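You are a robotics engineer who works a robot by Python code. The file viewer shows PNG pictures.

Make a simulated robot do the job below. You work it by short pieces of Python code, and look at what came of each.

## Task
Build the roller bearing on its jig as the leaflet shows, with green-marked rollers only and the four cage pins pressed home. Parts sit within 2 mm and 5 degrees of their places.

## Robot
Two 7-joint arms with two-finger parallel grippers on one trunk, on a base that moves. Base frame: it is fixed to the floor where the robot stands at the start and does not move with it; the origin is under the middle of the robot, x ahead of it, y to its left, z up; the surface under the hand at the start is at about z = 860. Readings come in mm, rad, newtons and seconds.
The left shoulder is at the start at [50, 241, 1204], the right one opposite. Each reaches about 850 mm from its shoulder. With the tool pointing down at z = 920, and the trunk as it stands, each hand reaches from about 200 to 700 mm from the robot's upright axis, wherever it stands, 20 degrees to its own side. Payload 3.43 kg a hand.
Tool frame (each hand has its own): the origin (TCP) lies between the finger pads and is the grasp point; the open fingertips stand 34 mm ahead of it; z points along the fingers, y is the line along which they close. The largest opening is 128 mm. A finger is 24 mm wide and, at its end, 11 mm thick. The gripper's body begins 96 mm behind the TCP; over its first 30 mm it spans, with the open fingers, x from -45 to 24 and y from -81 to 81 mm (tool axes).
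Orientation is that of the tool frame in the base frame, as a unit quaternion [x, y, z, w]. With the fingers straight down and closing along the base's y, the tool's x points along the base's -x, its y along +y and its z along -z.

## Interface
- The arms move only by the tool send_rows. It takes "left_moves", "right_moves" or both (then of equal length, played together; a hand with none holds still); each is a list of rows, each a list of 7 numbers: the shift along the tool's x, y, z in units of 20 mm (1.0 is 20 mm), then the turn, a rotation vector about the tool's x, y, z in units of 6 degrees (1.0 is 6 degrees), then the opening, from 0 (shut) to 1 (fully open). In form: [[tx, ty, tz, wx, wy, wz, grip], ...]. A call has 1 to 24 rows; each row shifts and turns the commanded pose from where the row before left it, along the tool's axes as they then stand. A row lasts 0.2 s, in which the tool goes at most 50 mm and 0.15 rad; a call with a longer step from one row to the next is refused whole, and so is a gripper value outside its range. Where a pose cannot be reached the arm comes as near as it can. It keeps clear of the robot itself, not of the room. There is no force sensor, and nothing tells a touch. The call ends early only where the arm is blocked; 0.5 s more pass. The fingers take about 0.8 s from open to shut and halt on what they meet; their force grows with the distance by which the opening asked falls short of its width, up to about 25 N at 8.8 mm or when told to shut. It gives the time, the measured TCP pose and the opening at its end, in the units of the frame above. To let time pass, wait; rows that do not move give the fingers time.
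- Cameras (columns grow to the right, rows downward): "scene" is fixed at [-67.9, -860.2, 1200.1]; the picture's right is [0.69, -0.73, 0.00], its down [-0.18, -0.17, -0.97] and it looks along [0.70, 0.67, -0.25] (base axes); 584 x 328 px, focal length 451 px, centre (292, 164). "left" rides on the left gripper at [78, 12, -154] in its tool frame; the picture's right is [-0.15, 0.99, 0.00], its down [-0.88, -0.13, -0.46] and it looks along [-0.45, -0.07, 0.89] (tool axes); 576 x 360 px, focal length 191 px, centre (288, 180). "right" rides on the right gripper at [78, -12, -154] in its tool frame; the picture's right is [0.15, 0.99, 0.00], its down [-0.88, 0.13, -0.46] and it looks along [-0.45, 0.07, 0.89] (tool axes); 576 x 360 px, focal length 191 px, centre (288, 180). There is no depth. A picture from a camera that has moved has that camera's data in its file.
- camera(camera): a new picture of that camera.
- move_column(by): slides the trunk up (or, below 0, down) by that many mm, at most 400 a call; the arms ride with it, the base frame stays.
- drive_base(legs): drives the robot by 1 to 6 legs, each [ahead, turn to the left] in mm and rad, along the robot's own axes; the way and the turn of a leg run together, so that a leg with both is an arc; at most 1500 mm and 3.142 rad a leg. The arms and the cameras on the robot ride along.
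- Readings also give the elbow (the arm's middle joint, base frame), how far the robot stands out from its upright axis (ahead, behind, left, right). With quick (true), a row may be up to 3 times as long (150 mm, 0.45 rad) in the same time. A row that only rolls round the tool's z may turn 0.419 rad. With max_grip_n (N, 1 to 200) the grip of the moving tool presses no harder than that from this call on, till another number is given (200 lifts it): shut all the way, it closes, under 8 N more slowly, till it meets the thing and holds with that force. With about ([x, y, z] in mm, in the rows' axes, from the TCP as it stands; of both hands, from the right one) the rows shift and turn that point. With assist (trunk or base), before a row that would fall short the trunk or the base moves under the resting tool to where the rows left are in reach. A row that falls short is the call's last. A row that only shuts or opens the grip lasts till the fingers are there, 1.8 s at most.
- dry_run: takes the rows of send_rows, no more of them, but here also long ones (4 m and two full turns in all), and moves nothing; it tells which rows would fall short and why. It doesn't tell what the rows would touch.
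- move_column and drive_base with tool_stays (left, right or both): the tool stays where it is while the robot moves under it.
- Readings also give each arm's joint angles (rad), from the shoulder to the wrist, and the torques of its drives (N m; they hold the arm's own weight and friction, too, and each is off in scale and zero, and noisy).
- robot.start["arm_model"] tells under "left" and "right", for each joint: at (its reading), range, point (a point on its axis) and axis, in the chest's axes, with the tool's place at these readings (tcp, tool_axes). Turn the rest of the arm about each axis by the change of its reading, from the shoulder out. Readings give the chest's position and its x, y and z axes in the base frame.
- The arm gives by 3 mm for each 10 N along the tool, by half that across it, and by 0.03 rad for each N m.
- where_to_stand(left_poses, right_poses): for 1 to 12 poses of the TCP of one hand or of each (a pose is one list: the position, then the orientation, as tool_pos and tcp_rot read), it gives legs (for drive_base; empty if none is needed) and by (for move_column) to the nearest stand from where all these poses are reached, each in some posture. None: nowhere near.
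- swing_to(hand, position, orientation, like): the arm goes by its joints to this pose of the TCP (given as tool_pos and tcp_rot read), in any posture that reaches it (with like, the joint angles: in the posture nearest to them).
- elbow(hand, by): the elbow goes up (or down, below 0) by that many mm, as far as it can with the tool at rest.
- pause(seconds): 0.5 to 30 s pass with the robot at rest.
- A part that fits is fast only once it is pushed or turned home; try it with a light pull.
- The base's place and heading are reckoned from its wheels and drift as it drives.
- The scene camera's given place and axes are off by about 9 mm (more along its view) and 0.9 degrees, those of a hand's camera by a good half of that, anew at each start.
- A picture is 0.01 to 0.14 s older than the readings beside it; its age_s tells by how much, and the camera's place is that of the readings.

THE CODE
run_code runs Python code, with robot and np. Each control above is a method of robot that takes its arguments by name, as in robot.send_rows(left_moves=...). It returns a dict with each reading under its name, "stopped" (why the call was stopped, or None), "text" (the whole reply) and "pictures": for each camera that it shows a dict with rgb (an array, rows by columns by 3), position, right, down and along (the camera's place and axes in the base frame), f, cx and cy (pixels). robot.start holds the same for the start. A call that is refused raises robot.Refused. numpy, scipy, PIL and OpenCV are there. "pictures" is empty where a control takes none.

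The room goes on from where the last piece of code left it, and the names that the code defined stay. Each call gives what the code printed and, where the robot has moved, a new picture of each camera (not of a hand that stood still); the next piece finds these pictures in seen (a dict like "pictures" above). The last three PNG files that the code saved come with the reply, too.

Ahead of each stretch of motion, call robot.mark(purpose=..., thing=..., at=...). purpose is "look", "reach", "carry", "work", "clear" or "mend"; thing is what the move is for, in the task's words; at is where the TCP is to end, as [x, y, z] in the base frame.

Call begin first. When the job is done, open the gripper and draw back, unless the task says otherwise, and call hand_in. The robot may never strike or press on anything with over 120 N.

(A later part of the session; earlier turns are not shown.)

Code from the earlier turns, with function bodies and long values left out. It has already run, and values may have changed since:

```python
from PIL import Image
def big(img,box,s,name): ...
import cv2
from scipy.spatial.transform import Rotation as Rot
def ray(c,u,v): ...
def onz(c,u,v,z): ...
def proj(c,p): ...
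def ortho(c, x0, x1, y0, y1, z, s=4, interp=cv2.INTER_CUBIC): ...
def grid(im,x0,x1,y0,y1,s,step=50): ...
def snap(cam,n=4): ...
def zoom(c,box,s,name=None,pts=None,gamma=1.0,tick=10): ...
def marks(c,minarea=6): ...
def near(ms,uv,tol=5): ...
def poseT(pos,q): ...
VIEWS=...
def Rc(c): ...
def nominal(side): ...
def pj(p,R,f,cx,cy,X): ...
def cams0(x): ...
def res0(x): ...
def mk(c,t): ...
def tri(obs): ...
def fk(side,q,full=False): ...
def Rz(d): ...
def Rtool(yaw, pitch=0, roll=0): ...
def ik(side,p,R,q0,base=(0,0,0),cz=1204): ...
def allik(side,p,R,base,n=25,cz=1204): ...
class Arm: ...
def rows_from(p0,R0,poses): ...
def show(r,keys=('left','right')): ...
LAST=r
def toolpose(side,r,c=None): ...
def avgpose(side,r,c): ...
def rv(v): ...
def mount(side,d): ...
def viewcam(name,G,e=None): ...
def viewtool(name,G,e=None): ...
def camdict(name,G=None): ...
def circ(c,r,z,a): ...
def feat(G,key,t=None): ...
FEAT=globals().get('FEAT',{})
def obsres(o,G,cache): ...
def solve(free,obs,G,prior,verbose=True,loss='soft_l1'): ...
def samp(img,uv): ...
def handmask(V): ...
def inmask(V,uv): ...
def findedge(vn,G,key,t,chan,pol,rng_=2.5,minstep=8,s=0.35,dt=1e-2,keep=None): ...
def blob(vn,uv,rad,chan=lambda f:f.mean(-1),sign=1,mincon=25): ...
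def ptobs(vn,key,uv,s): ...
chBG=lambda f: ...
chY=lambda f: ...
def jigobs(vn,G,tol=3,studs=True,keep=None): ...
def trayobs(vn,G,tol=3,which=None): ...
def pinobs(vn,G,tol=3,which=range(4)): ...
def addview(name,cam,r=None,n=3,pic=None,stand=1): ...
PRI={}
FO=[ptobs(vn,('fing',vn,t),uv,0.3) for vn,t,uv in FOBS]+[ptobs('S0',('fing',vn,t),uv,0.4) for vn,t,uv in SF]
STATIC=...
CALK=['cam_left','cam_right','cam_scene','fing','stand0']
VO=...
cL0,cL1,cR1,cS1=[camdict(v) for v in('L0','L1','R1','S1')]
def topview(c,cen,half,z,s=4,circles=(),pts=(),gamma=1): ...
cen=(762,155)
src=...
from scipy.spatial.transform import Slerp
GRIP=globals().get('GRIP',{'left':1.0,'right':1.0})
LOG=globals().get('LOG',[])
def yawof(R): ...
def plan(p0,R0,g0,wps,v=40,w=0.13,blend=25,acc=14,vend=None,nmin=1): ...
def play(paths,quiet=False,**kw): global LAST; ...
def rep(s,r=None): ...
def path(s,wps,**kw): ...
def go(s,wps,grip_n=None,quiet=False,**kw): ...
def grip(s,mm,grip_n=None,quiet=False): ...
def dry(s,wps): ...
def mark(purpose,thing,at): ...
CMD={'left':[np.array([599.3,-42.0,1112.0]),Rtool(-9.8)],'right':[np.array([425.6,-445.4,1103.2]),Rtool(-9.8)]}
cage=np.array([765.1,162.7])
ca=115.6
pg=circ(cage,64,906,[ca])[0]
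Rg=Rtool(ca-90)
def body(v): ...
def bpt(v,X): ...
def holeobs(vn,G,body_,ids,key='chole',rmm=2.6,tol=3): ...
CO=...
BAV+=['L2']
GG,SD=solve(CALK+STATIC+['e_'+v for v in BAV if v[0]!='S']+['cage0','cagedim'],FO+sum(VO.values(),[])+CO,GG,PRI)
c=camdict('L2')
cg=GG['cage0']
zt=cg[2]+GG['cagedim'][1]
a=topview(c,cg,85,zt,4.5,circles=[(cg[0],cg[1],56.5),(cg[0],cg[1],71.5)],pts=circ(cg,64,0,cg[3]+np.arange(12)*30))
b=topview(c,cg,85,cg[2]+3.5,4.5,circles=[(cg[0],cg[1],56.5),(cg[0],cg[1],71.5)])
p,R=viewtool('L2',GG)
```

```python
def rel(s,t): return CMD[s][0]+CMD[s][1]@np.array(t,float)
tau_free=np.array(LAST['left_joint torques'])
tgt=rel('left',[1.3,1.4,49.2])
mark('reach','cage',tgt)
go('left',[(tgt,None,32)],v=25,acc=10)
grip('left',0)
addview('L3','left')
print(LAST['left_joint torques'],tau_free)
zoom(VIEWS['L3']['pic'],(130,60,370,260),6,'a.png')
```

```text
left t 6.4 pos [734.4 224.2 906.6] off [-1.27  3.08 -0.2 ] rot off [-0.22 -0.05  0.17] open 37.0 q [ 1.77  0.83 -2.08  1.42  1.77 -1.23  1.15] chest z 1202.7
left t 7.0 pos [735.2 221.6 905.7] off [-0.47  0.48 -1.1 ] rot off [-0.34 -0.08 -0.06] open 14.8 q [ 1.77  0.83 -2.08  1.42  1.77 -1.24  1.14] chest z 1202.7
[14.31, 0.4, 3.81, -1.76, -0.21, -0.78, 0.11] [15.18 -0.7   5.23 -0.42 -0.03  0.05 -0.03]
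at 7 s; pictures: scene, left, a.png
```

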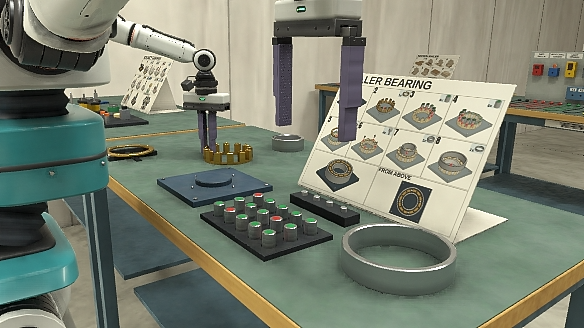

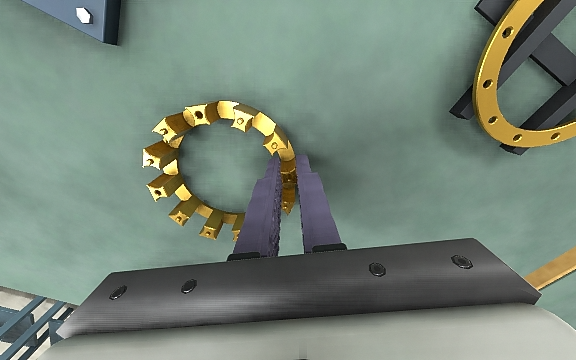

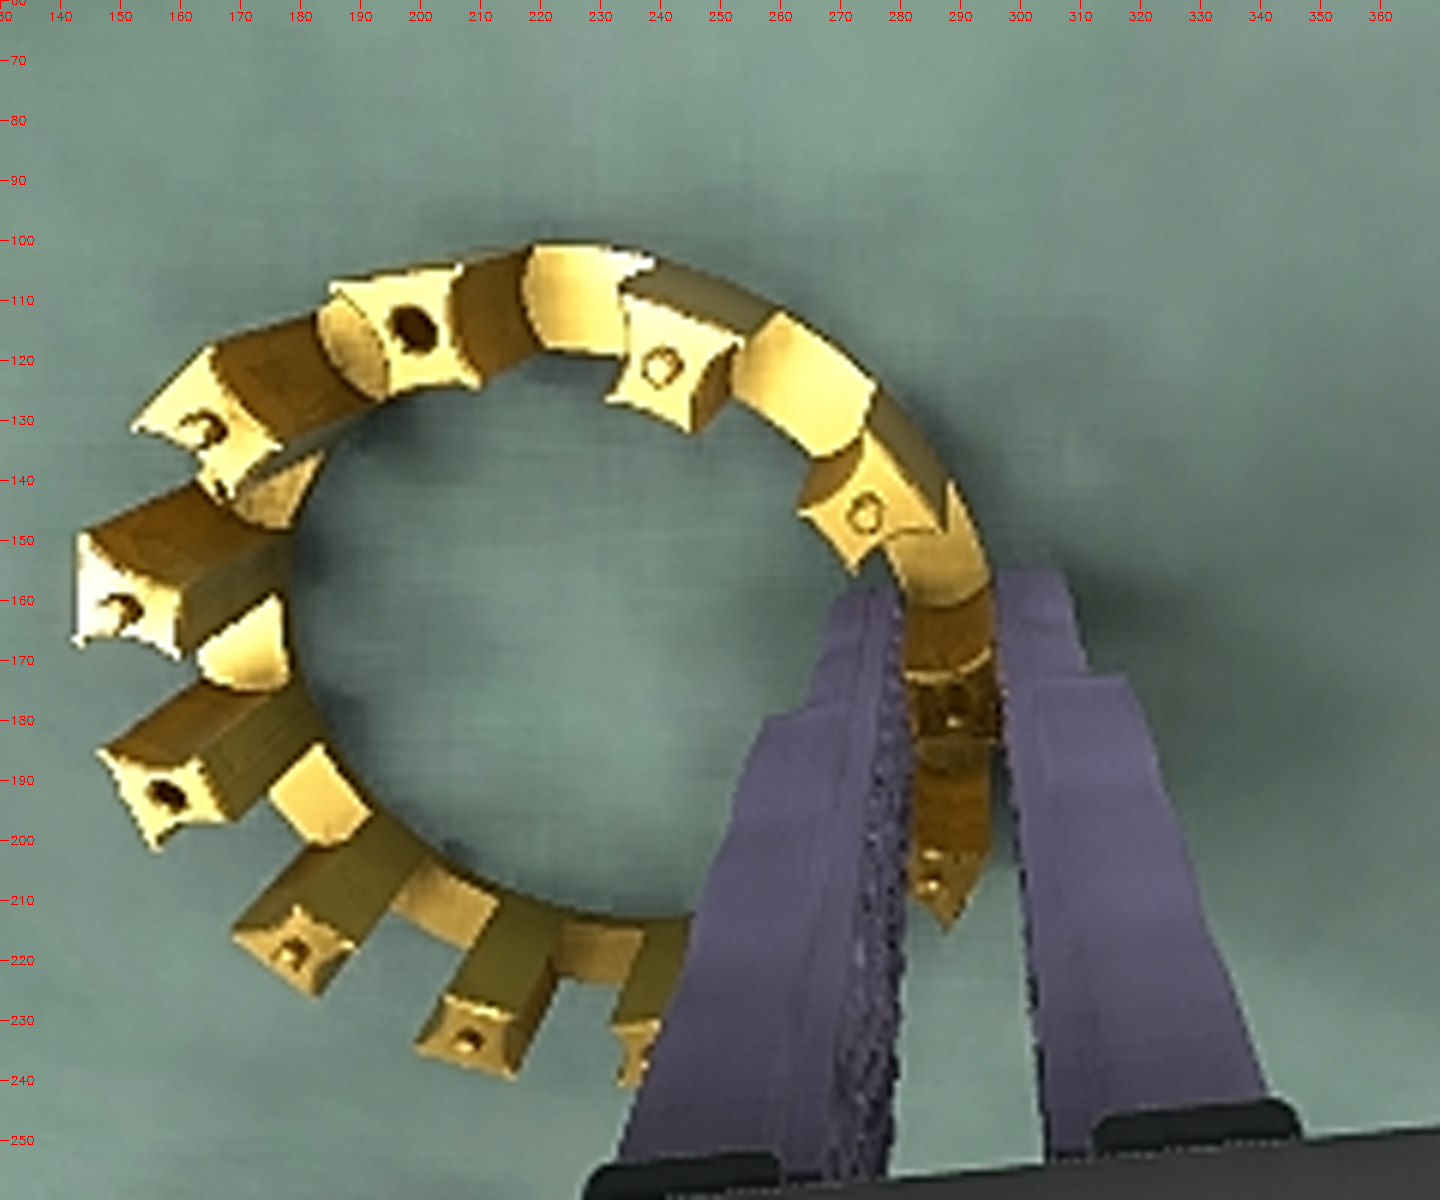

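```python
J=GG['jig']; sa=J[2]+15.0
pl=circ(J,64,917.8,[sa+90])[0]; Rp=Rtool(sa)
mark('carry','cage',pl)
p0=CMD['left'][0]
go('left',[(p0+[0,0,50],None,None),(pl+[0,0,48],Rp,None),(pl+[0,0,22],Rp,None)],v=35,acc=10)
print(LAST['left_joint torques'])
addview('L4','left');addview('S4','scene')
zoom(VIEWS['L4']['pic'],(90,50,370,260),5,'a.png');zoom(VIEWS['S4']['pic'],(150,120,290,210),10,'b.png')
```

```text
left t 10.4 pos [557.7  36.9 938.6] off [-1.57  0.96 -1.2 ] rot off [0.22 0.12 0.26] open 14.8 q [ 1.86  0.56 -2.    2.02  1.69 -1.23  1.65] chest z 1203.0
[15.69, 0.28, 7.44, -0.71, 0.06, 0.4, 0.0]
at 10 s; pictures: scene, left, a.png, b.png
```

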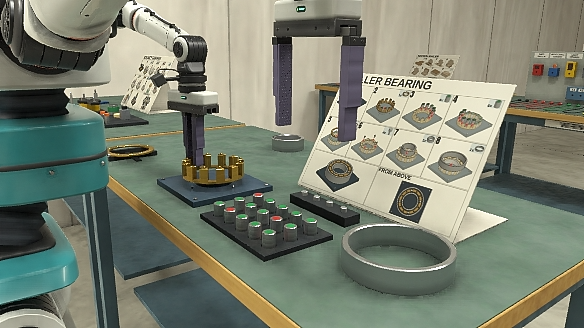

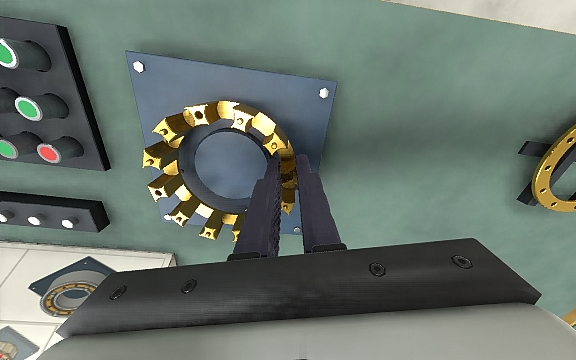

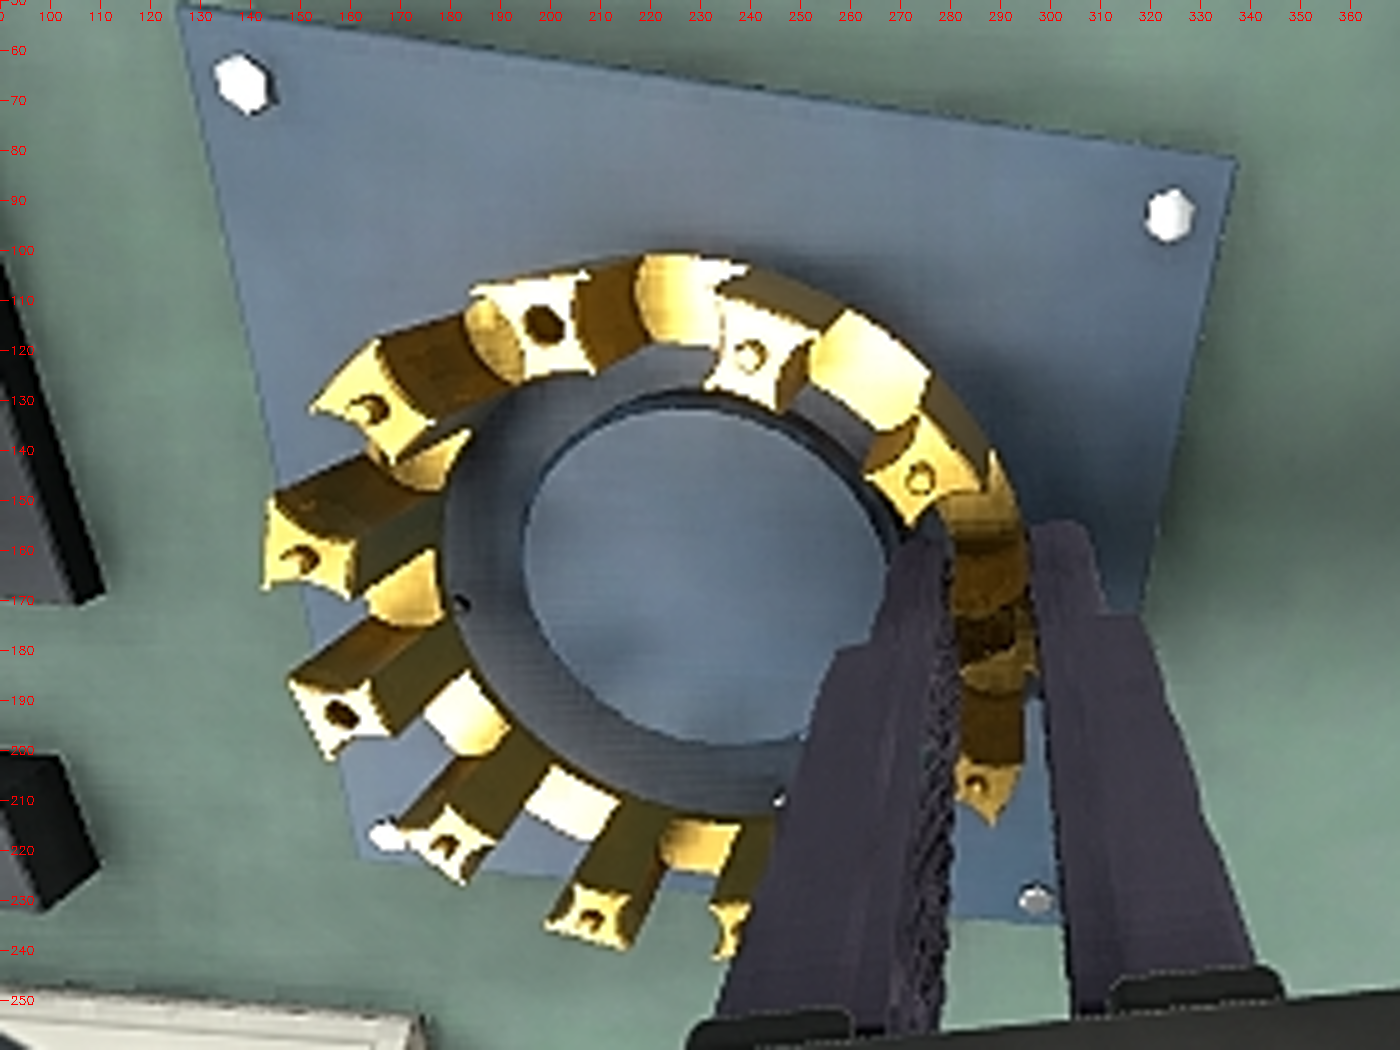

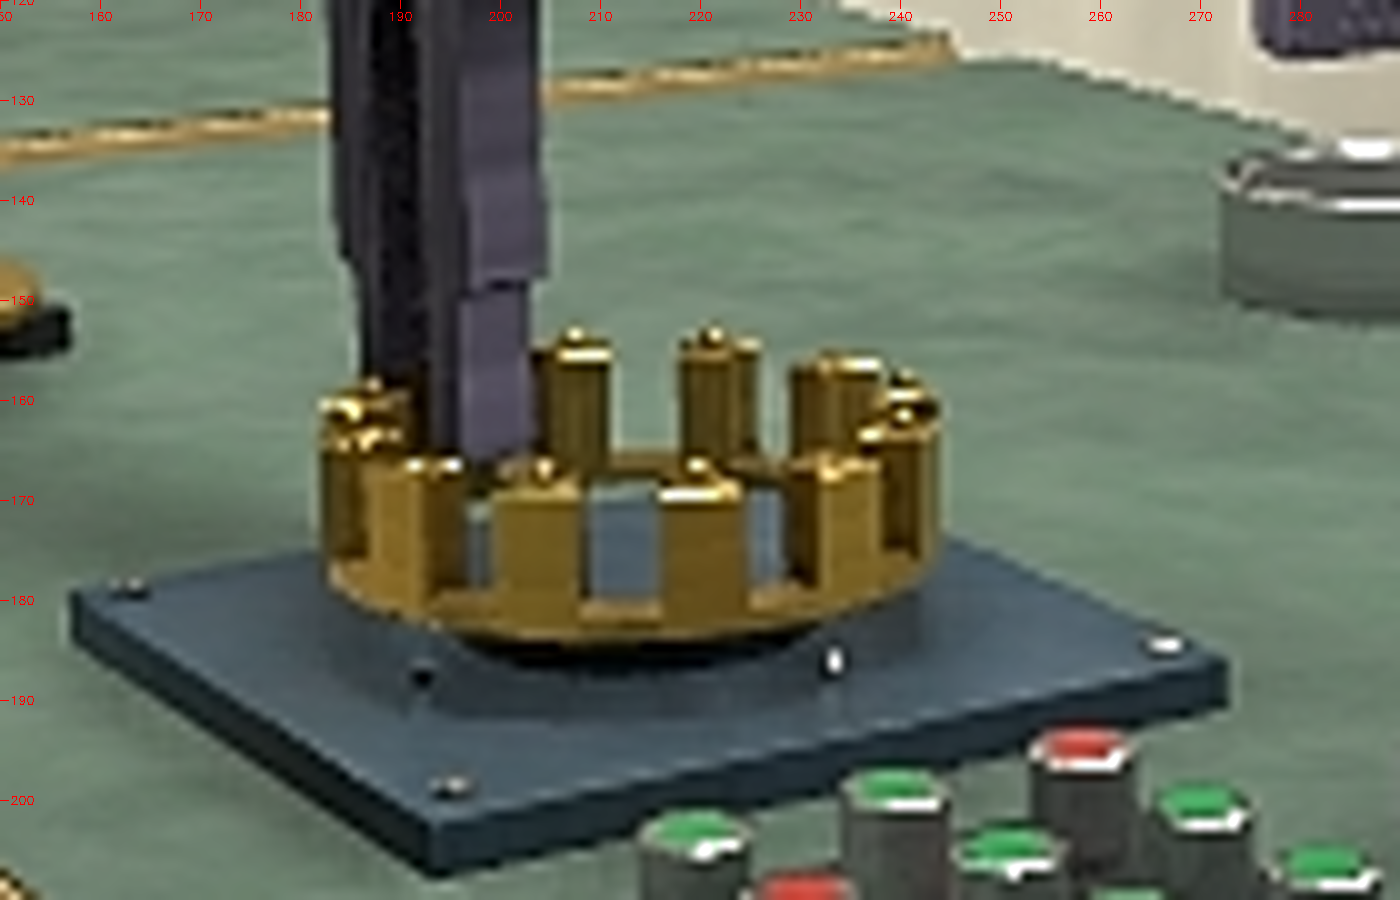

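```python
chRB=lambda f:(f[...,0]-f[...,2])/(f.mean(-1)+40)*150
def cage_occ(G,bk,C,X,marg=1.0,zmin=0.6):
    p,R=body(G[bk]); x=(X-p)@R; c=(C[0]-p)@R; occ=np.zeros(len(x),bool); h=G['cagedim'][1]
    for z in np.arange(0.3,h+3,0.7):
        k=(z-x[:,2])/(c[2]-x[:,2]); q=x+(c-x)*k[:,None]; r=np.hypot(q[:,0],q[:,1]); a=(np.degrees(np.arctan2(q[:,1],q[:,0]))+15)%30-15
        m=marg*np.clip((z-x[:,2])/6,0,1)-0.3
        ins=(r>56.3-m)&(r<71.7+m)
        if z>G['cagedim'][4]: ins&=(np.abs(a)*np.pi/180*r<10+m)
        occ|=ins&(z>x[:,2]+zmin)
    return occ
def cageobs(vn,G,bk,tol=2):
    C=viewcam(vn,G); p,R=body(G[bk]); c=(C[0]-p)@R; out=[]
    t=np.arange(0,360,3.); rad=circ((0,0),1,0,t)
    for io in(0,1):
        r=G['cagedim'][2+io]; face=((c[None,:2]-rad[:,:2]*r)*rad[:,:2]).sum(1)*(1 if io else -1)/c[2]
        gap=np.abs((t%30)-15)<6.5
        for top,sel in((0,(face>0.03)&(gap|(io==0))),(1,(face<-0.03)&gap)):
            if sel.any(): out+=findedge(vn,G,('cring',bk,io,top),t[sel],chRB,-1 if io else 1,tol,20,keep=lambda X,uv:~cage_occ(G,bk,C,X))
    return out+holeobs(vn,G,bk,range(4),rmm=3.0)
def overlay(vn,obs,box,s,name,G=None):
    G=G or GG; im=zoom(VIEWS[vn]['pic'],box,s); C=viewcam(vn,G)
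    for o in obs:
        if o['view']!=vn or o['key'][0]=='fing': continue
        for p,q in zip(o['uv'],pj(*C,feat(G,o['key'],o.get('t')))):
            for w,col,rr in((p,(255,0,255),9),(q,(0,255,255),4)): cv2.circle(im,(int(((w[0]-box[0])*s-.5)*4),int(((w[1]-box[1])*s-.5)*4)),rr,col,-1,cv2.LINE_AA,2)
    if name: Image.fromarray(im).save(name)
    return im
p3,R3=VIEWS['L3']['tool'];p4,R4=VIEWS['L4']['tool']
pc,Rcg=body(GG['cage0']); pn=p4+R4@R3.T@(pc-p3)
GG['cage3']=GG['cage0'].copy(); PRI['cage3']=(GG['cage3'].copy(),np.array([5,5,.5,5,.3,.3]))
GG['cage4']=np.r_[pn,yawof(R4)-yawof(R3)+GG['cage0'][3],0,0]; PRI['cage4']=(GG['cage4'].copy(),np.array([10,10,10,10,3,3]))
PRI['boss']=(np.array([42.5,882.5]),np.array([3,3.]))
GG['boss']=np.array([42.5,882.5])
BAV+=['L3','L4']
def bossobs(vn,G,tol=2,keep=None):
    C=viewcam(vn,G); t=np.arange(0,360,6.); X=feat(G,('boss',),t); rad=circ((0,0),1,0,t); face=((C[0]-X)*rad).sum(1)/(C[0][2]-X[:,2])
    return findedge(vn,G,('boss',),t[face>0.2],chY,-1,tol,15,s=0.5,keep=keep)
for tol in(3,1.5):
    C4=viewcam('L4',GG); k4=lambda X,uv:~cage_occ(GG,'cage4',C4,X,3,-50)
    VO['L2']=jigobs('L2',GG,tol)+cageobs('L2',GG,'cage0',tol)
    VO['L3']=jigobs('L3',GG,tol)+cageobs('L3',GG,'cage3',tol)
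    VO['L4']=jigobs('L4',GG,tol,studs=False,keep=k4)+cageobs('L4',GG,'cage4',tol)+trayobs('L4',GG,tol)+pinobs('L4',GG,tol)
    CO=[o for o in CO if o['view']!='L2']
    GG,SD=solve(CALK+STATIC+['e_'+v for v in BAV if v[0]!='S']+['cage0','cage3','cage4','cagedim'],FO+sum(VO.values(),[])+CO,GG,PRI,verbose=tol<2)
for k in ['cam_left','jig','stud','tz','cage0','cage3','cage4','cagedim','e_L3','e_L4']: print(k,np.round(GG[k],4).tolist(),np.round(SD[k],3).tolist())
overlay('L4',VO['L4'],(0,30,370,260),4,'a.png')
c=camdict('L4');J=GG['jig'];cg=GG['cage4']
a=topview(c,J,85,882.5,4.5,circles=[(J[0],J[1],42.5)]); b=topview(c,J,85,876,4.5,pts=circ(J,64,0,J[2]+15+np.arange(4)*90))
Image.fromarray(np.hstack([a,b])).save('b.png')
```

```text
rms px {'L0:fing': (0.26, 8), 'R0:fing': (0.18, 6), 'S0:fing': (0.3, 12), 'L0:jedge': (0.14, 47), 'L0:bolt': (0.83, 8), 'L0:stud': (0.39, 8), 'L0:rol': (0.05, 30), 'L0:pin': (0.07, 4), 'R0:jedge': (0.36, 59), 'R0:rol': (0.06, 26), 'L1:jedge': (0.09, 76), 'L1:bolt': (0.18, 8), 'L1:stud': (0.15, 6), 'L1:rol': (0.05, 30), 'L1:pin': (0.06, 8), 'R1:jedge': (0.27, 71), 'R1:stud': (0.37, 8), 'R1:bolt': (0.26, 4), 'R1:rol': (0.05, 28), 'R1:pin': (0.02, 6), 'S1:jedge': (0.31, 114), 'S1:bolt': (0.65, 6), 'S1:stud': (0.27, 6), 'S1:rol': (0.07, 30), 'L2:jedge': (0.33, 14), 'L2:bolt': (0.12, 2), 'L2:cring': (0.32, 81), 'L2:chole': (0.12, 6), 'L3:jedge': (0.64, 8), 'L3:bolt': (0.09, 2), 'L3:cring': (0.27, 76), 'L3:chole': (0.13, 4), 'L4:jedge': (0.11, 39), 'L4:bolt': (0.19, 4), 'L4:cring': (0.33, 74), 'L4:chole': (0.09, 4), 'L4:rol': (0.04, 4), 'L4:pin': (0.04, 4), 'L1:chole': (0.1, 4), 'L0:chole': (0.28, 4)}
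cam_left [-2.0899, -2.8927, 9.2361, -0.0009, 0.0048, -0.0102, 0.0014] [0.313, 0.461, 1.02, 0.001, 0.001, 0.001, 0.002]
jig [565.0165, -27.4387, -9.752, 99.794, 873.3278] [0.375, 0.304, 0.071, 0.115, 0.779]
stud [64.11, 877.3804, 15.4463] [0.38, 0.923, 0.337]
tz [861.2435] [0.793]
cage0 [764.2838, 163.0894, 861.683, 25.4468, 0.0001, 0.0004] [0.514, 0.404, 0.596, 0.163, 0.01, 0.01]
cage3 [764.1456, 164.2077, 861.7432, 25.2516, 0.1451, 0.2969] [0.522, 0.454, 0.447, 0.202, 0.172, 0.193]
cage4 [566.1343, -26.6607, 893.3323, 5.3898, 0.6605, 0.1358] [0.469, 0.478, 0.73, 0.216, 0.232, 0.247]
cagedim [64.085, 30.6396, 55.712, 72.6495, 2.7284] [0.25, 0.313, 0.219, 0.281, 0.252]
e_L3 [-0.1896, -0.3355, 0.1666, -0.0003, -0.0001, -0.0001] [0.343, 0.402, 0.416, 0.001, 0.001, 0.001]
e_L4 [0.1656, -0.3588, -0.0621, -0.0003, 0.0003, -0.0006] [0.292, 0.299, 0.33, 0.001, 0.001, 0.001]
at 10 s; pictures: a.png, b.png
```

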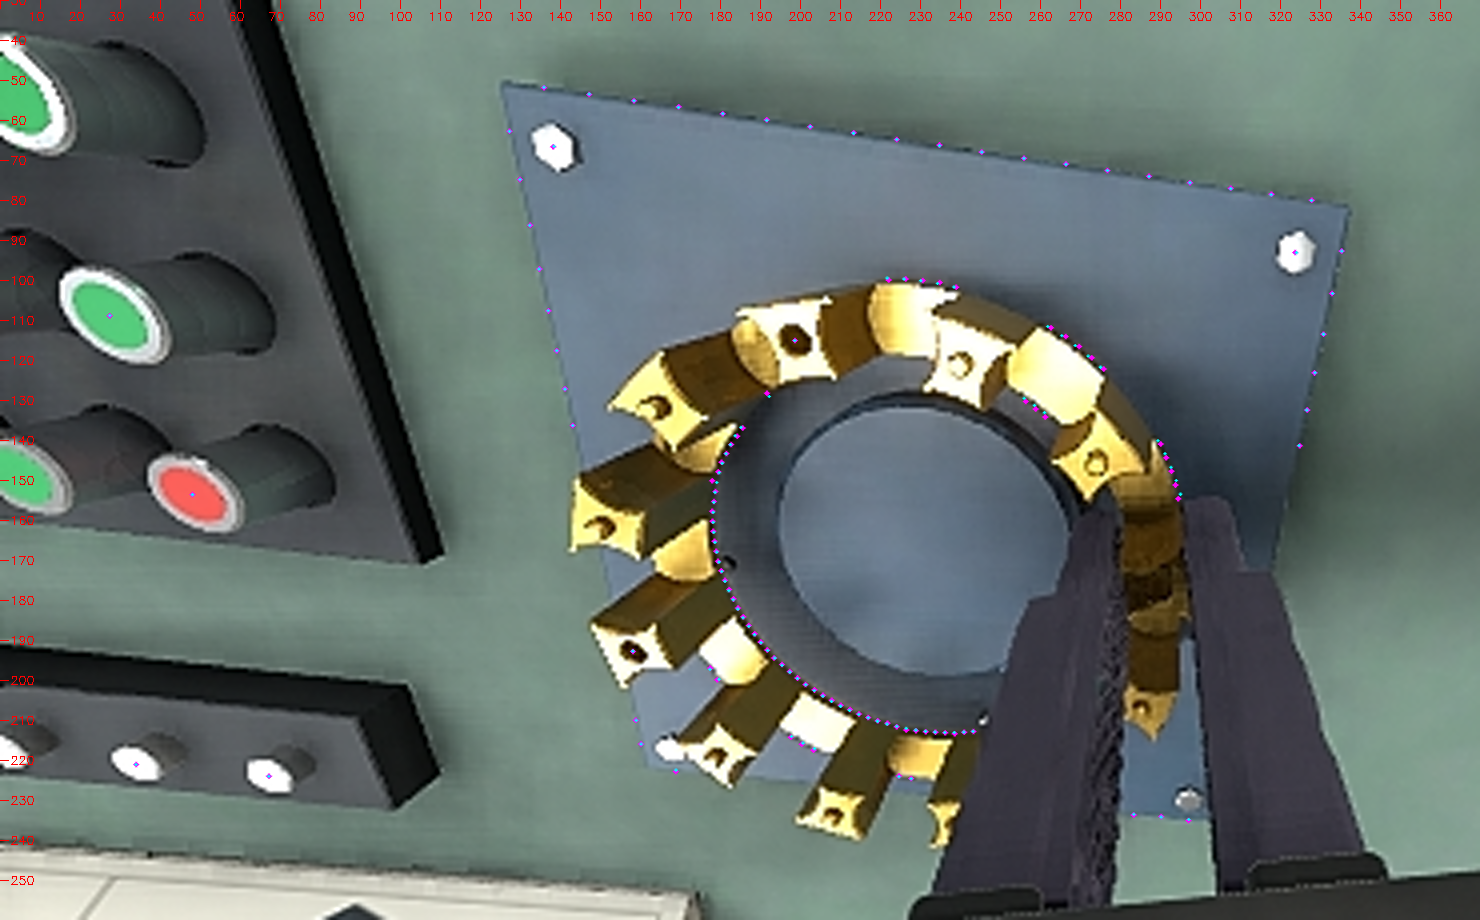

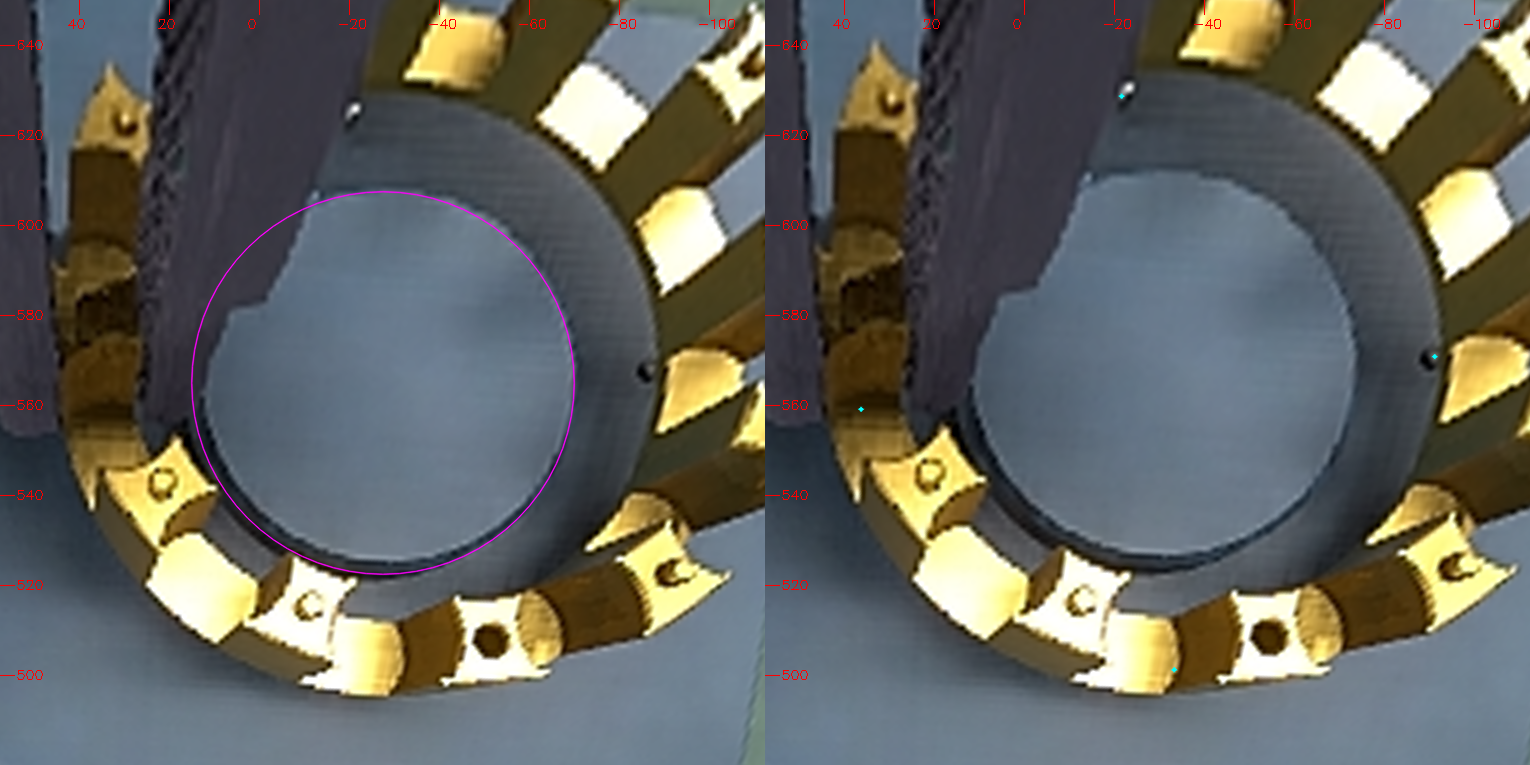

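```python
def carryfix(s,vn,cur,want):
    """command pose that takes the held body from pose cur to pose want"""
    p,R=viewtool(vn,GG); pb,Rb=body(cur); pw,Rw=body(want); Q=Rw@Rb.T
    pn=pw+Q@(p-pb)
    return CMD[s][0]+(pn-p),Q@CMD[s][1]
J=GG['jig']
want=np.array([J[0],J[1],881.0,J[2]+15.1,0.15,0.1])
pn,Rn=carryfix('left','L4',GG['cage4'],want)
go('left',[(pn,Rn,None)],v=8,acc=5)
def relbody(vo,vn,v):
    p0,R0=viewtool(vo,GG);p1,R1=viewtool(vn,GG);pb,Rb=body(v); Q=R1@R0.T; return tobody(p1+Q@(pb-p0),Q@Rb)
def tobody(p,R):
    z=R[:,2]; ax=np.cross([0,0,1],z); s=np.linalg.norm(ax); w=ax/s*np.arctan2(s,z[2]) if s>1e-9 else np.zeros(3); Y=rv(w).T@R
    return np.r_[p,np.degrees(np.arctan2(Y[1,0],Y[0,0])),np.degrees(w[:2])]
def fitcage(vn,bk,init,sd=(3,3,1,3,.4,.4)):
    global GG
    GG[bk]=init.copy();PRI[bk]=(init.copy(),np.array(sd,float))
    for tol in(3,1.5):
        C=viewcam(vn,GG); kk=lambda X,uv:~cage_occ(GG,bk,C,X,3,-50)
        VO[vn]=jigobs(vn,GG,tol,studs=False,keep=kk)+cageobs(vn,GG,bk,tol)+trayobs(vn,GG,tol)+pinobs(vn,GG,tol)
        GG,SD=solve(['e_'+vn,bk],VO[vn],GG,PRI,verbose=tol<2)
    print(bk,GG[bk],SD[bk],'e',GG['e_'+vn][:3],np.degrees(GG['e_'+vn][3:]))
addview('L5','left');addview('S5','scene')
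fitcage('L5','cage5',relbody('L4','L5',GG['cage4']));print(J)
zoom(VIEWS['S5']['pic'],(150,140,290,210),10,'b.png')
```

```text
left t 11.4 pos [556.   36.6 926.5] off [-2.17  1.03 -0.4 ] rot off [ 0.41 -0.2   0.18] open 14.8 q [ 1.84  0.56 -2.01  2.02  1.65 -1.21  1.67] chest z 1203.0
rms px {'L5:jedge': (0.1, 46), 'L5:bolt': (0.29, 6), 'L5:cring': (0.52, 75), 'L5:chole': (0.34, 6), 'L5:rol': (0.05, 4), 'L5:pin': (0.14, 4)}
cage5 [564.8  -28.63 881.63   5.36   0.44  -0.21] [0.1  0.15 0.25 0.13 0.16 0.14] e [ 0.7  -0.54  0.07] [-0.08 -0.01 -0.01]
[565.02 -27.44  -9.75  99.79 873.33]
at 11 s; pictures: scene, left, b.png
```

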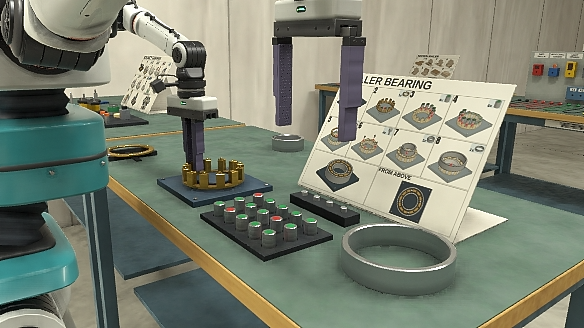

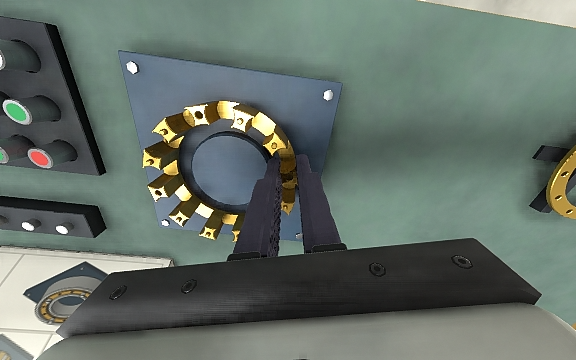

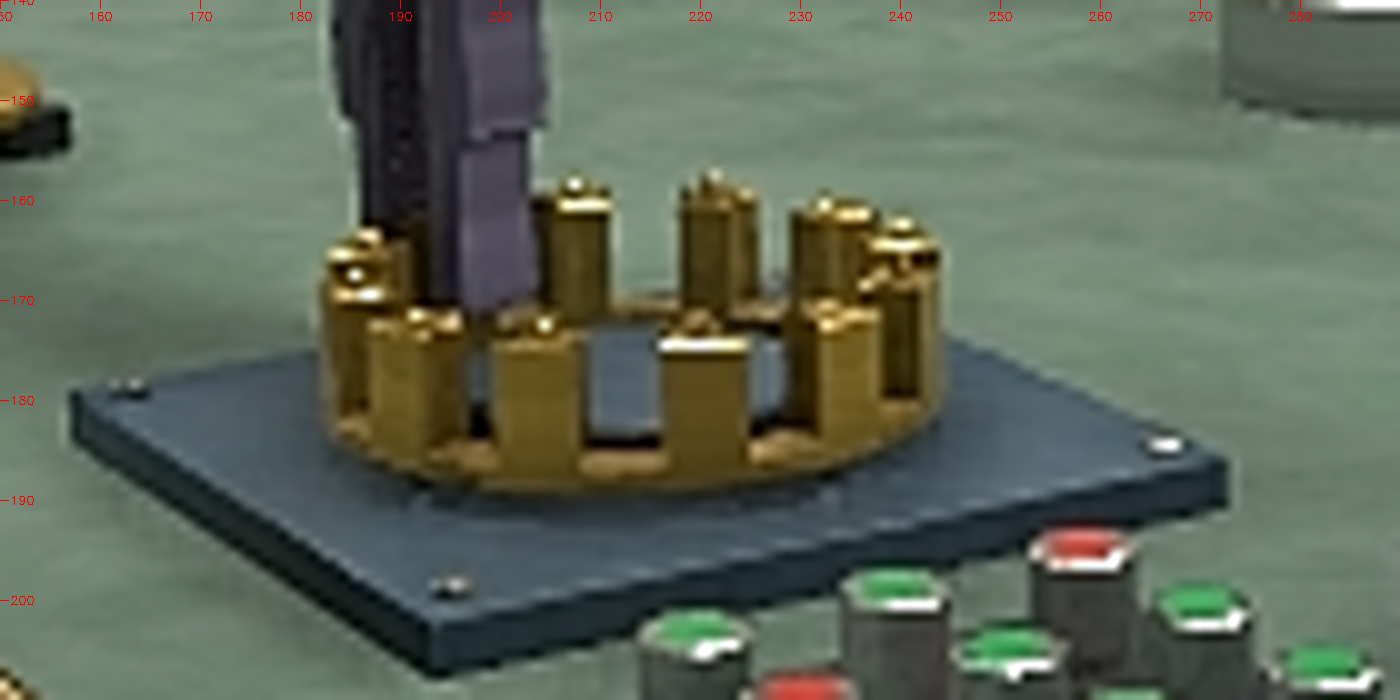

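```python
for v in('L3','L4','L5'): print(v,[np.round(o['uv'][0],2).tolist() for o in VO[v] if o['key'][0]=='chole'],VIEWS[v]['pic']['f32'].mean())
print(relbody('L4','L5',GG['cage4']),relbody('L3','L5',GG['cage3']))
overlay('L5',VO['L5'],(110,40,350,250),6,'a.png');
```

```text
L3 [[198.9, 114.95], [158.02, 192.56]] 118.36429
L4 [[198.81, 115.18], [158.3, 192.89]] 114.21939
L5 [[288.23, 177.16], [198.8, 115.16], [158.29, 192.69]] 107.38377
[564.81 -28.54 881.94   5.36   0.24  -0.2 ] [564.66 -28.65 881.89   5.06   0.35   0.01]
at 11 s; pictures: a.png
```

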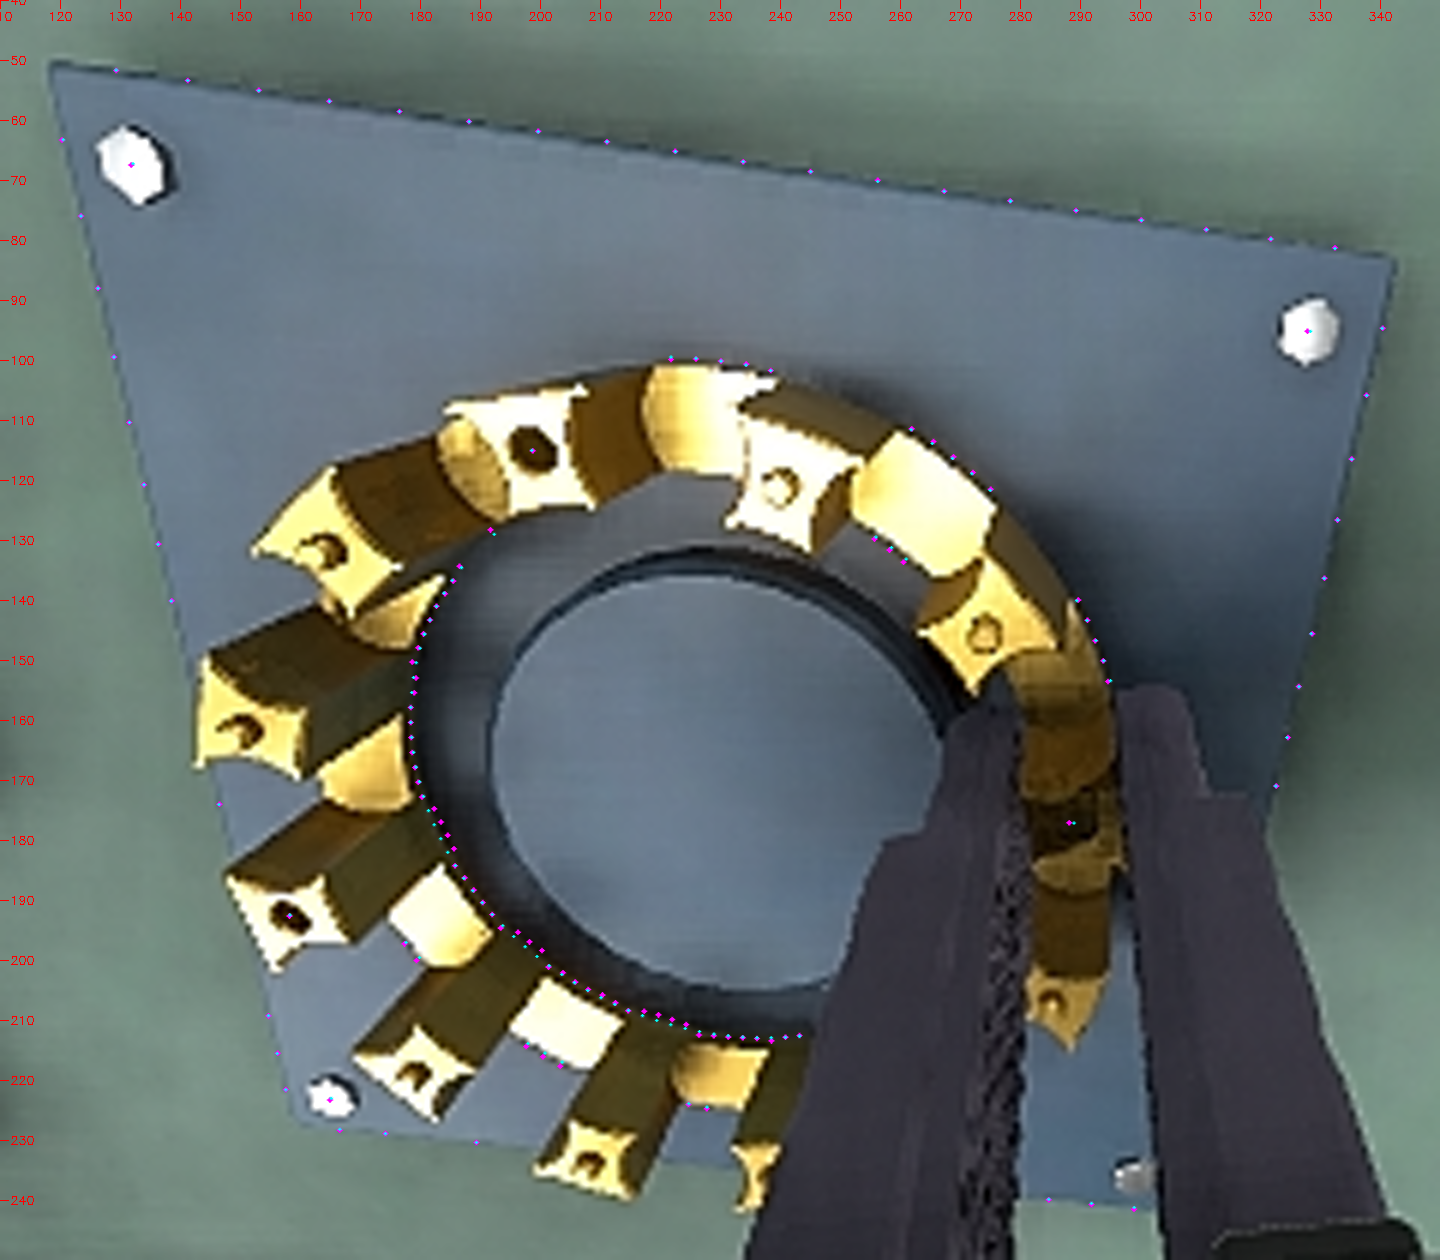

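```python
p0=CMD['left'][0]
go('left',[(p0+[0.2,1.1,-1.5],None,None),(p0+[0.2,1.1,-9.8],None,None)],v=3,acc=2,blend=1)
print(LAST['left_joint torques'])
addview('L6','left');addview('S6','scene')
fitcage('L6','cage6',relbody('L5','L6',GG['cage5']));print(J)
print([np.round(o['uv'][0],2).tolist() for o in VO['L6'] if o['key'][0]=='chole'])
zoom(VIEWS['S6']['pic'],(150,140,290,210),10,'b.png');zoom(VIEWS['L6']['pic'],(110,40,350,250),5,'a.png');
```

```text
left t 12.5 pos [559.   37.2 920.3] off [0.63 0.53 3.2 ] rot off [ 0.29 -0.09  0.07] open 14.8 q [ 1.82  0.56 -2.03  2.02  1.63 -1.19  1.67] chest z 1207.4
[12.05, 0.69, 4.9, -0.86, -0.19, 0.52, -0.01]
rms px {'L6:jedge': (0.1, 51), 'L6:bolt': (0.26, 6), 'L6:cring': (0.28, 74), 'L6:chole': (0.19, 6), 'L6:rol': (0.04, 2), 'L6:pin': (0.11, 4)}
cage6 [565.84 -28.4  875.89   5.22   0.27  -0.15] [0.1  0.14 0.25 0.13 0.15 0.14] e [ 0.12 -1.1   0.25] [-0.06 -0.    0.01]
[565.02 -27.44  -9.75  99.79 873.33]
[[288.42, 177.17], [198.64, 115.34], [158.19, 192.55]]
at 13 s; pictures: scene, left, b.png, a.png
```

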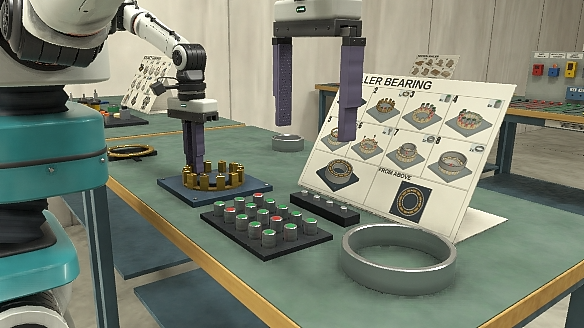

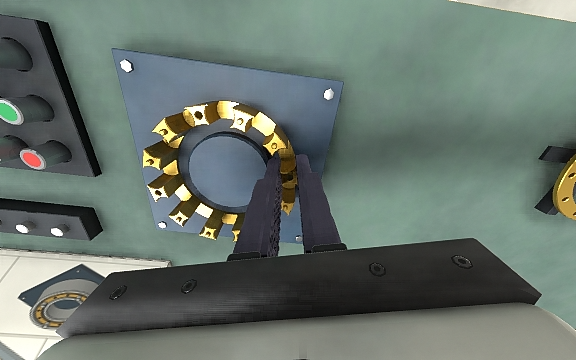

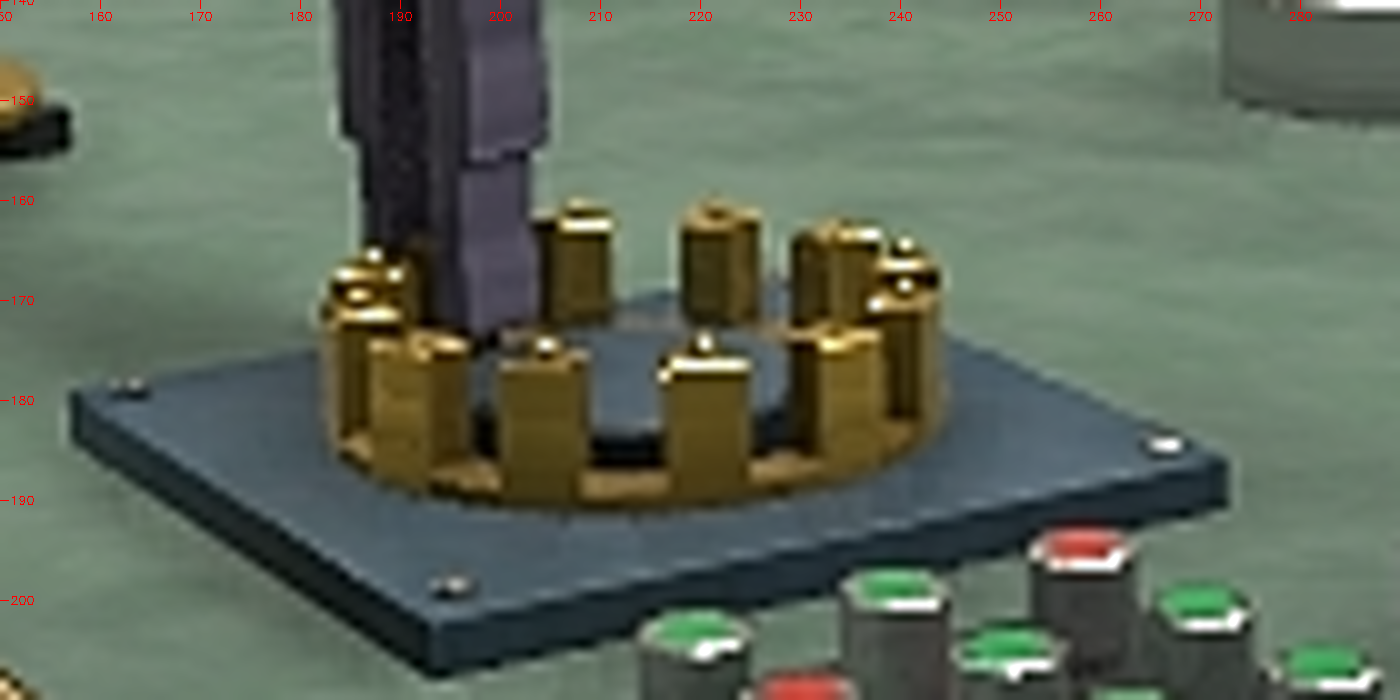

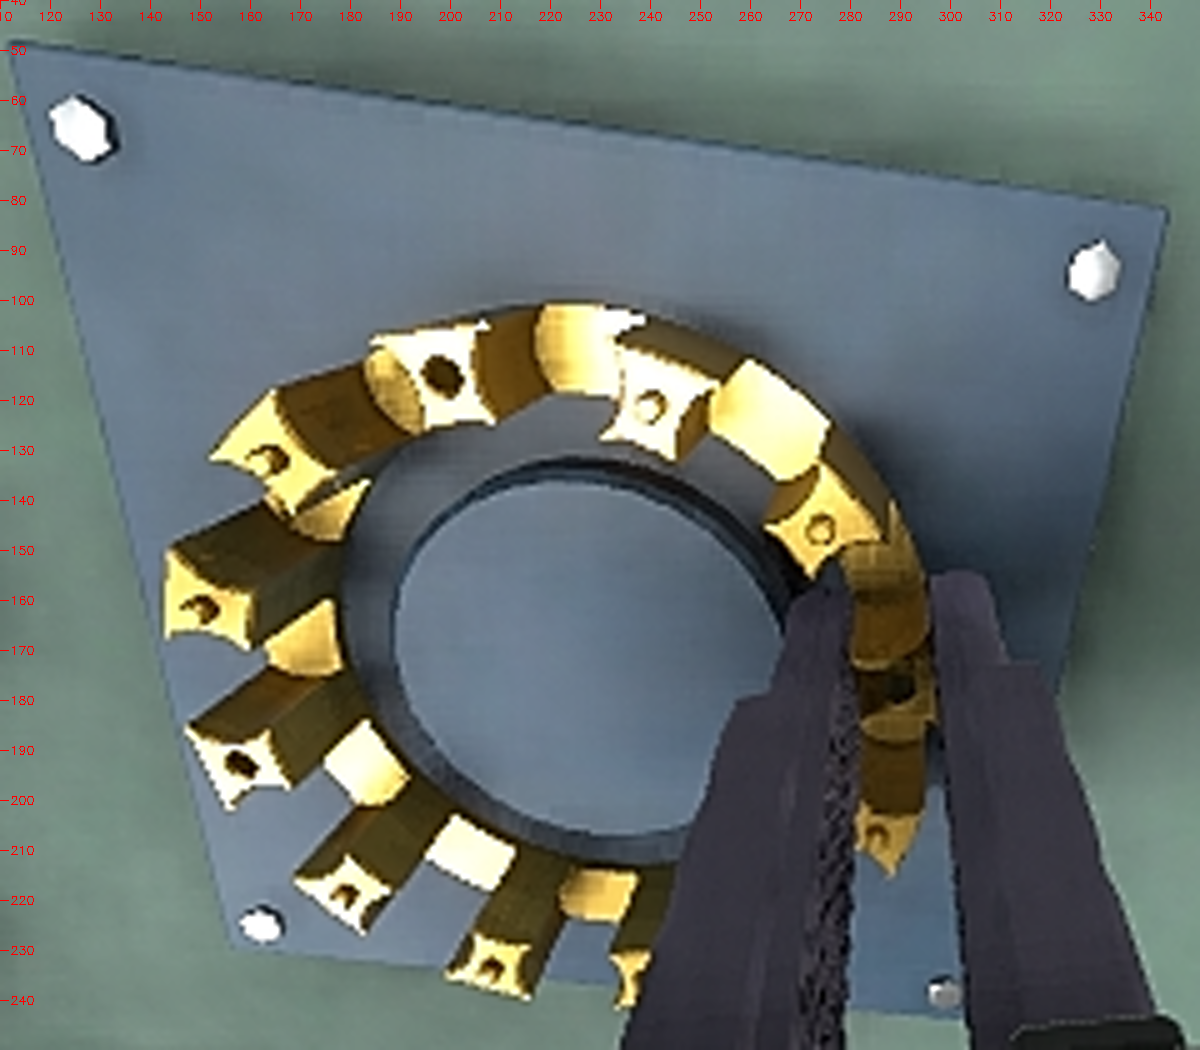

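```python
p0=CMD['left'][0]
go('left',[(p0+[-1.3,1.6,0.3],None,None)],v=1.2,acc=1.2)
print(LAST['left_joint torques'])
addview('L7','left');addview('S7','scene')
fitcage('L7','cage7',relbody('L6','L7',GG['cage6']));print(J)
print([np.round(o['uv'][0],2).tolist() for o in VO['L7'] if o['key'][0]=='chole'])
zoom(VIEWS['S7']['pic'],(150,140,290,210),10,'b.png');
```

```text
left t 13.3 pos [556.6  36.8 920.8] off [-0.47 -1.47  3.4 ] rot off [-0.28 -0.34  0.18] open 14.8 q [ 1.82  0.57 -2.03  2.03  1.62 -1.18  1.67] chest z 1207.3
[11.33, 0.97, 3.49, 0.77, 0.42, -0.37, 0.01]
rms px {'L7:jedge': (0.08, 52), 'L7:bolt': (0.25, 6), 'L7:cring': (0.32, 75), 'L7:chole': (0.3, 6), 'L7:rol': (0.03, 2), 'L7:pin': (0.05, 4)}
cage7 [565.13 -27.35 876.31   5.27   0.    -0.1 ] [0.1  0.15 0.25 0.13 0.16 0.14] e [ 0.37 -0.24 -0.17] [-0.01 -0.   -0.05]
[565.02 -27.44  -9.75  99.79 873.33]
[[288.13, 177.33], [198.6, 115.29], [158.33, 192.65]]
at 13 s; pictures: scene, b.png
```

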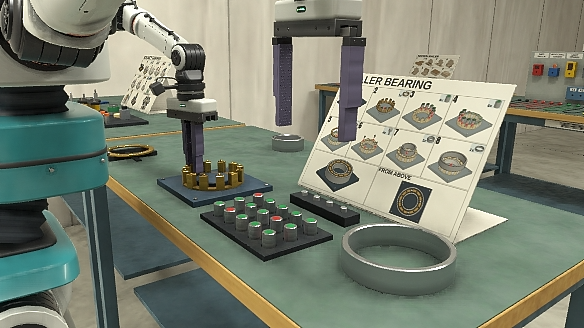

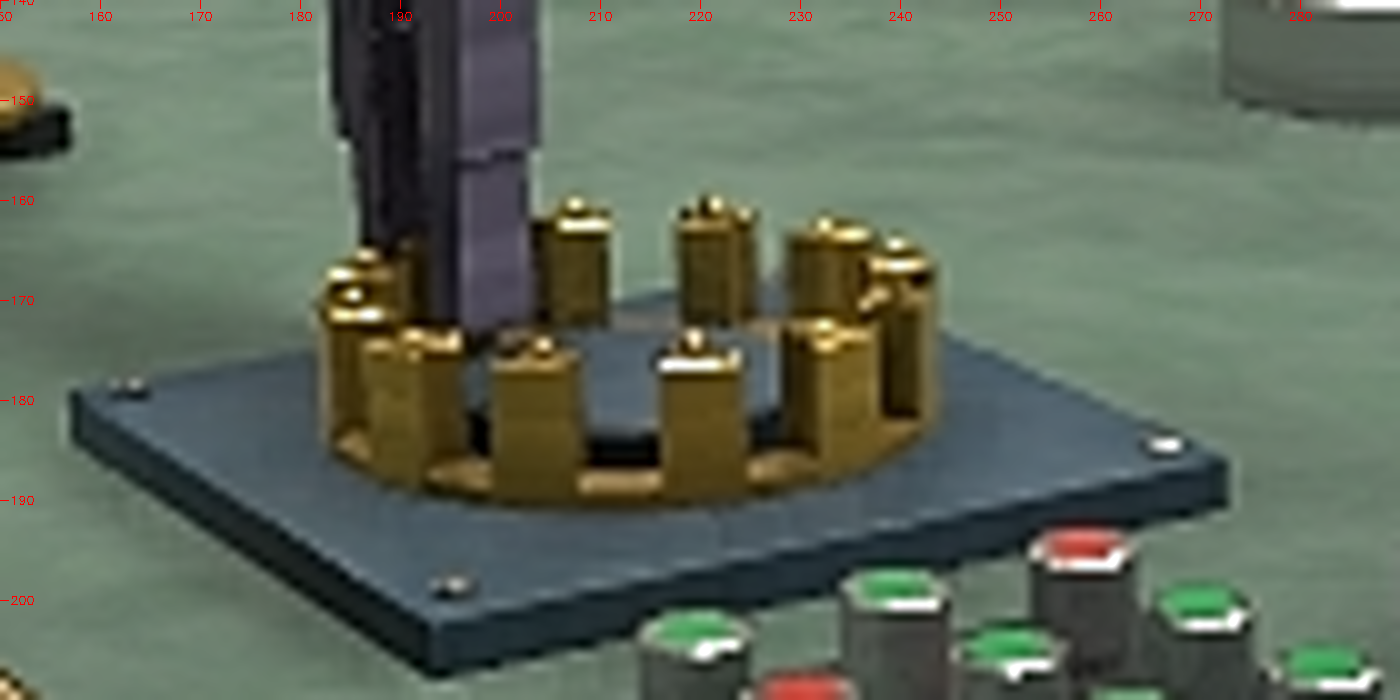

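```python
J=GG['jig']; ims=[]
def crop_at(vn,X,half,s,pts=None,gamma=1):
    C=viewcam(vn,GG); uv=pj(*C,X); u,v=int(uv[0]),int(uv[1])
    img=np.pad(VIEWS[vn]['pic']['rgb'],((60,60),(60,60),(0,0)))
    im=cv2.resize(img[v+60-half:v+60+half,u+60-half:u+60+half],None,fx=s,fy=s,interpolation=cv2.INTER_CUBIC)
    if gamma!=1: im=(255*(im/255.)**gamma).astype(np.uint8)
    if pts is not None:
        for q in pj(*C,np.asarray(pts)).reshape(-1,2): cv2.circle(im,(int(((q[0]-u+half)*s-.5)*4),int(((q[1]-v+half)*s-.5)*4)),7,(255,0,255),-1,cv2.LINE_AA,2)
    return im
rows=[]
for lst in ([('S0',i) for i in range(4)]+[('S4',2),('S4',3)],[('L0',i) for i in range(4)]+[('L4',0),('L4',3)],[('L1',i) for i in range(4)]+[('R1',2),('R1',3)]):
    row=[]
    for vn,i in lst:
        X=circ(J,64,J[4],[J[2]+15+90*i])[0]; row.append(crop_at(vn,X+[0,0,3],6,22,[X,X+[0,0,3],X+[0,0,6]],0.7))
    rows.append(np.hstack(row))
Image.fromarray(np.vstack(rows)).save('a.png')
cS=camdict('S1')
zoom(VIEWS['S1']['pic'],(335,215,465,302),11,'b.png'); zoom(VIEWS['S7']['pic'],(265,128,315,158),24,'c.png',tick=5);
```

```text
at 13 s; pictures: a.png, b.png, c.png
```

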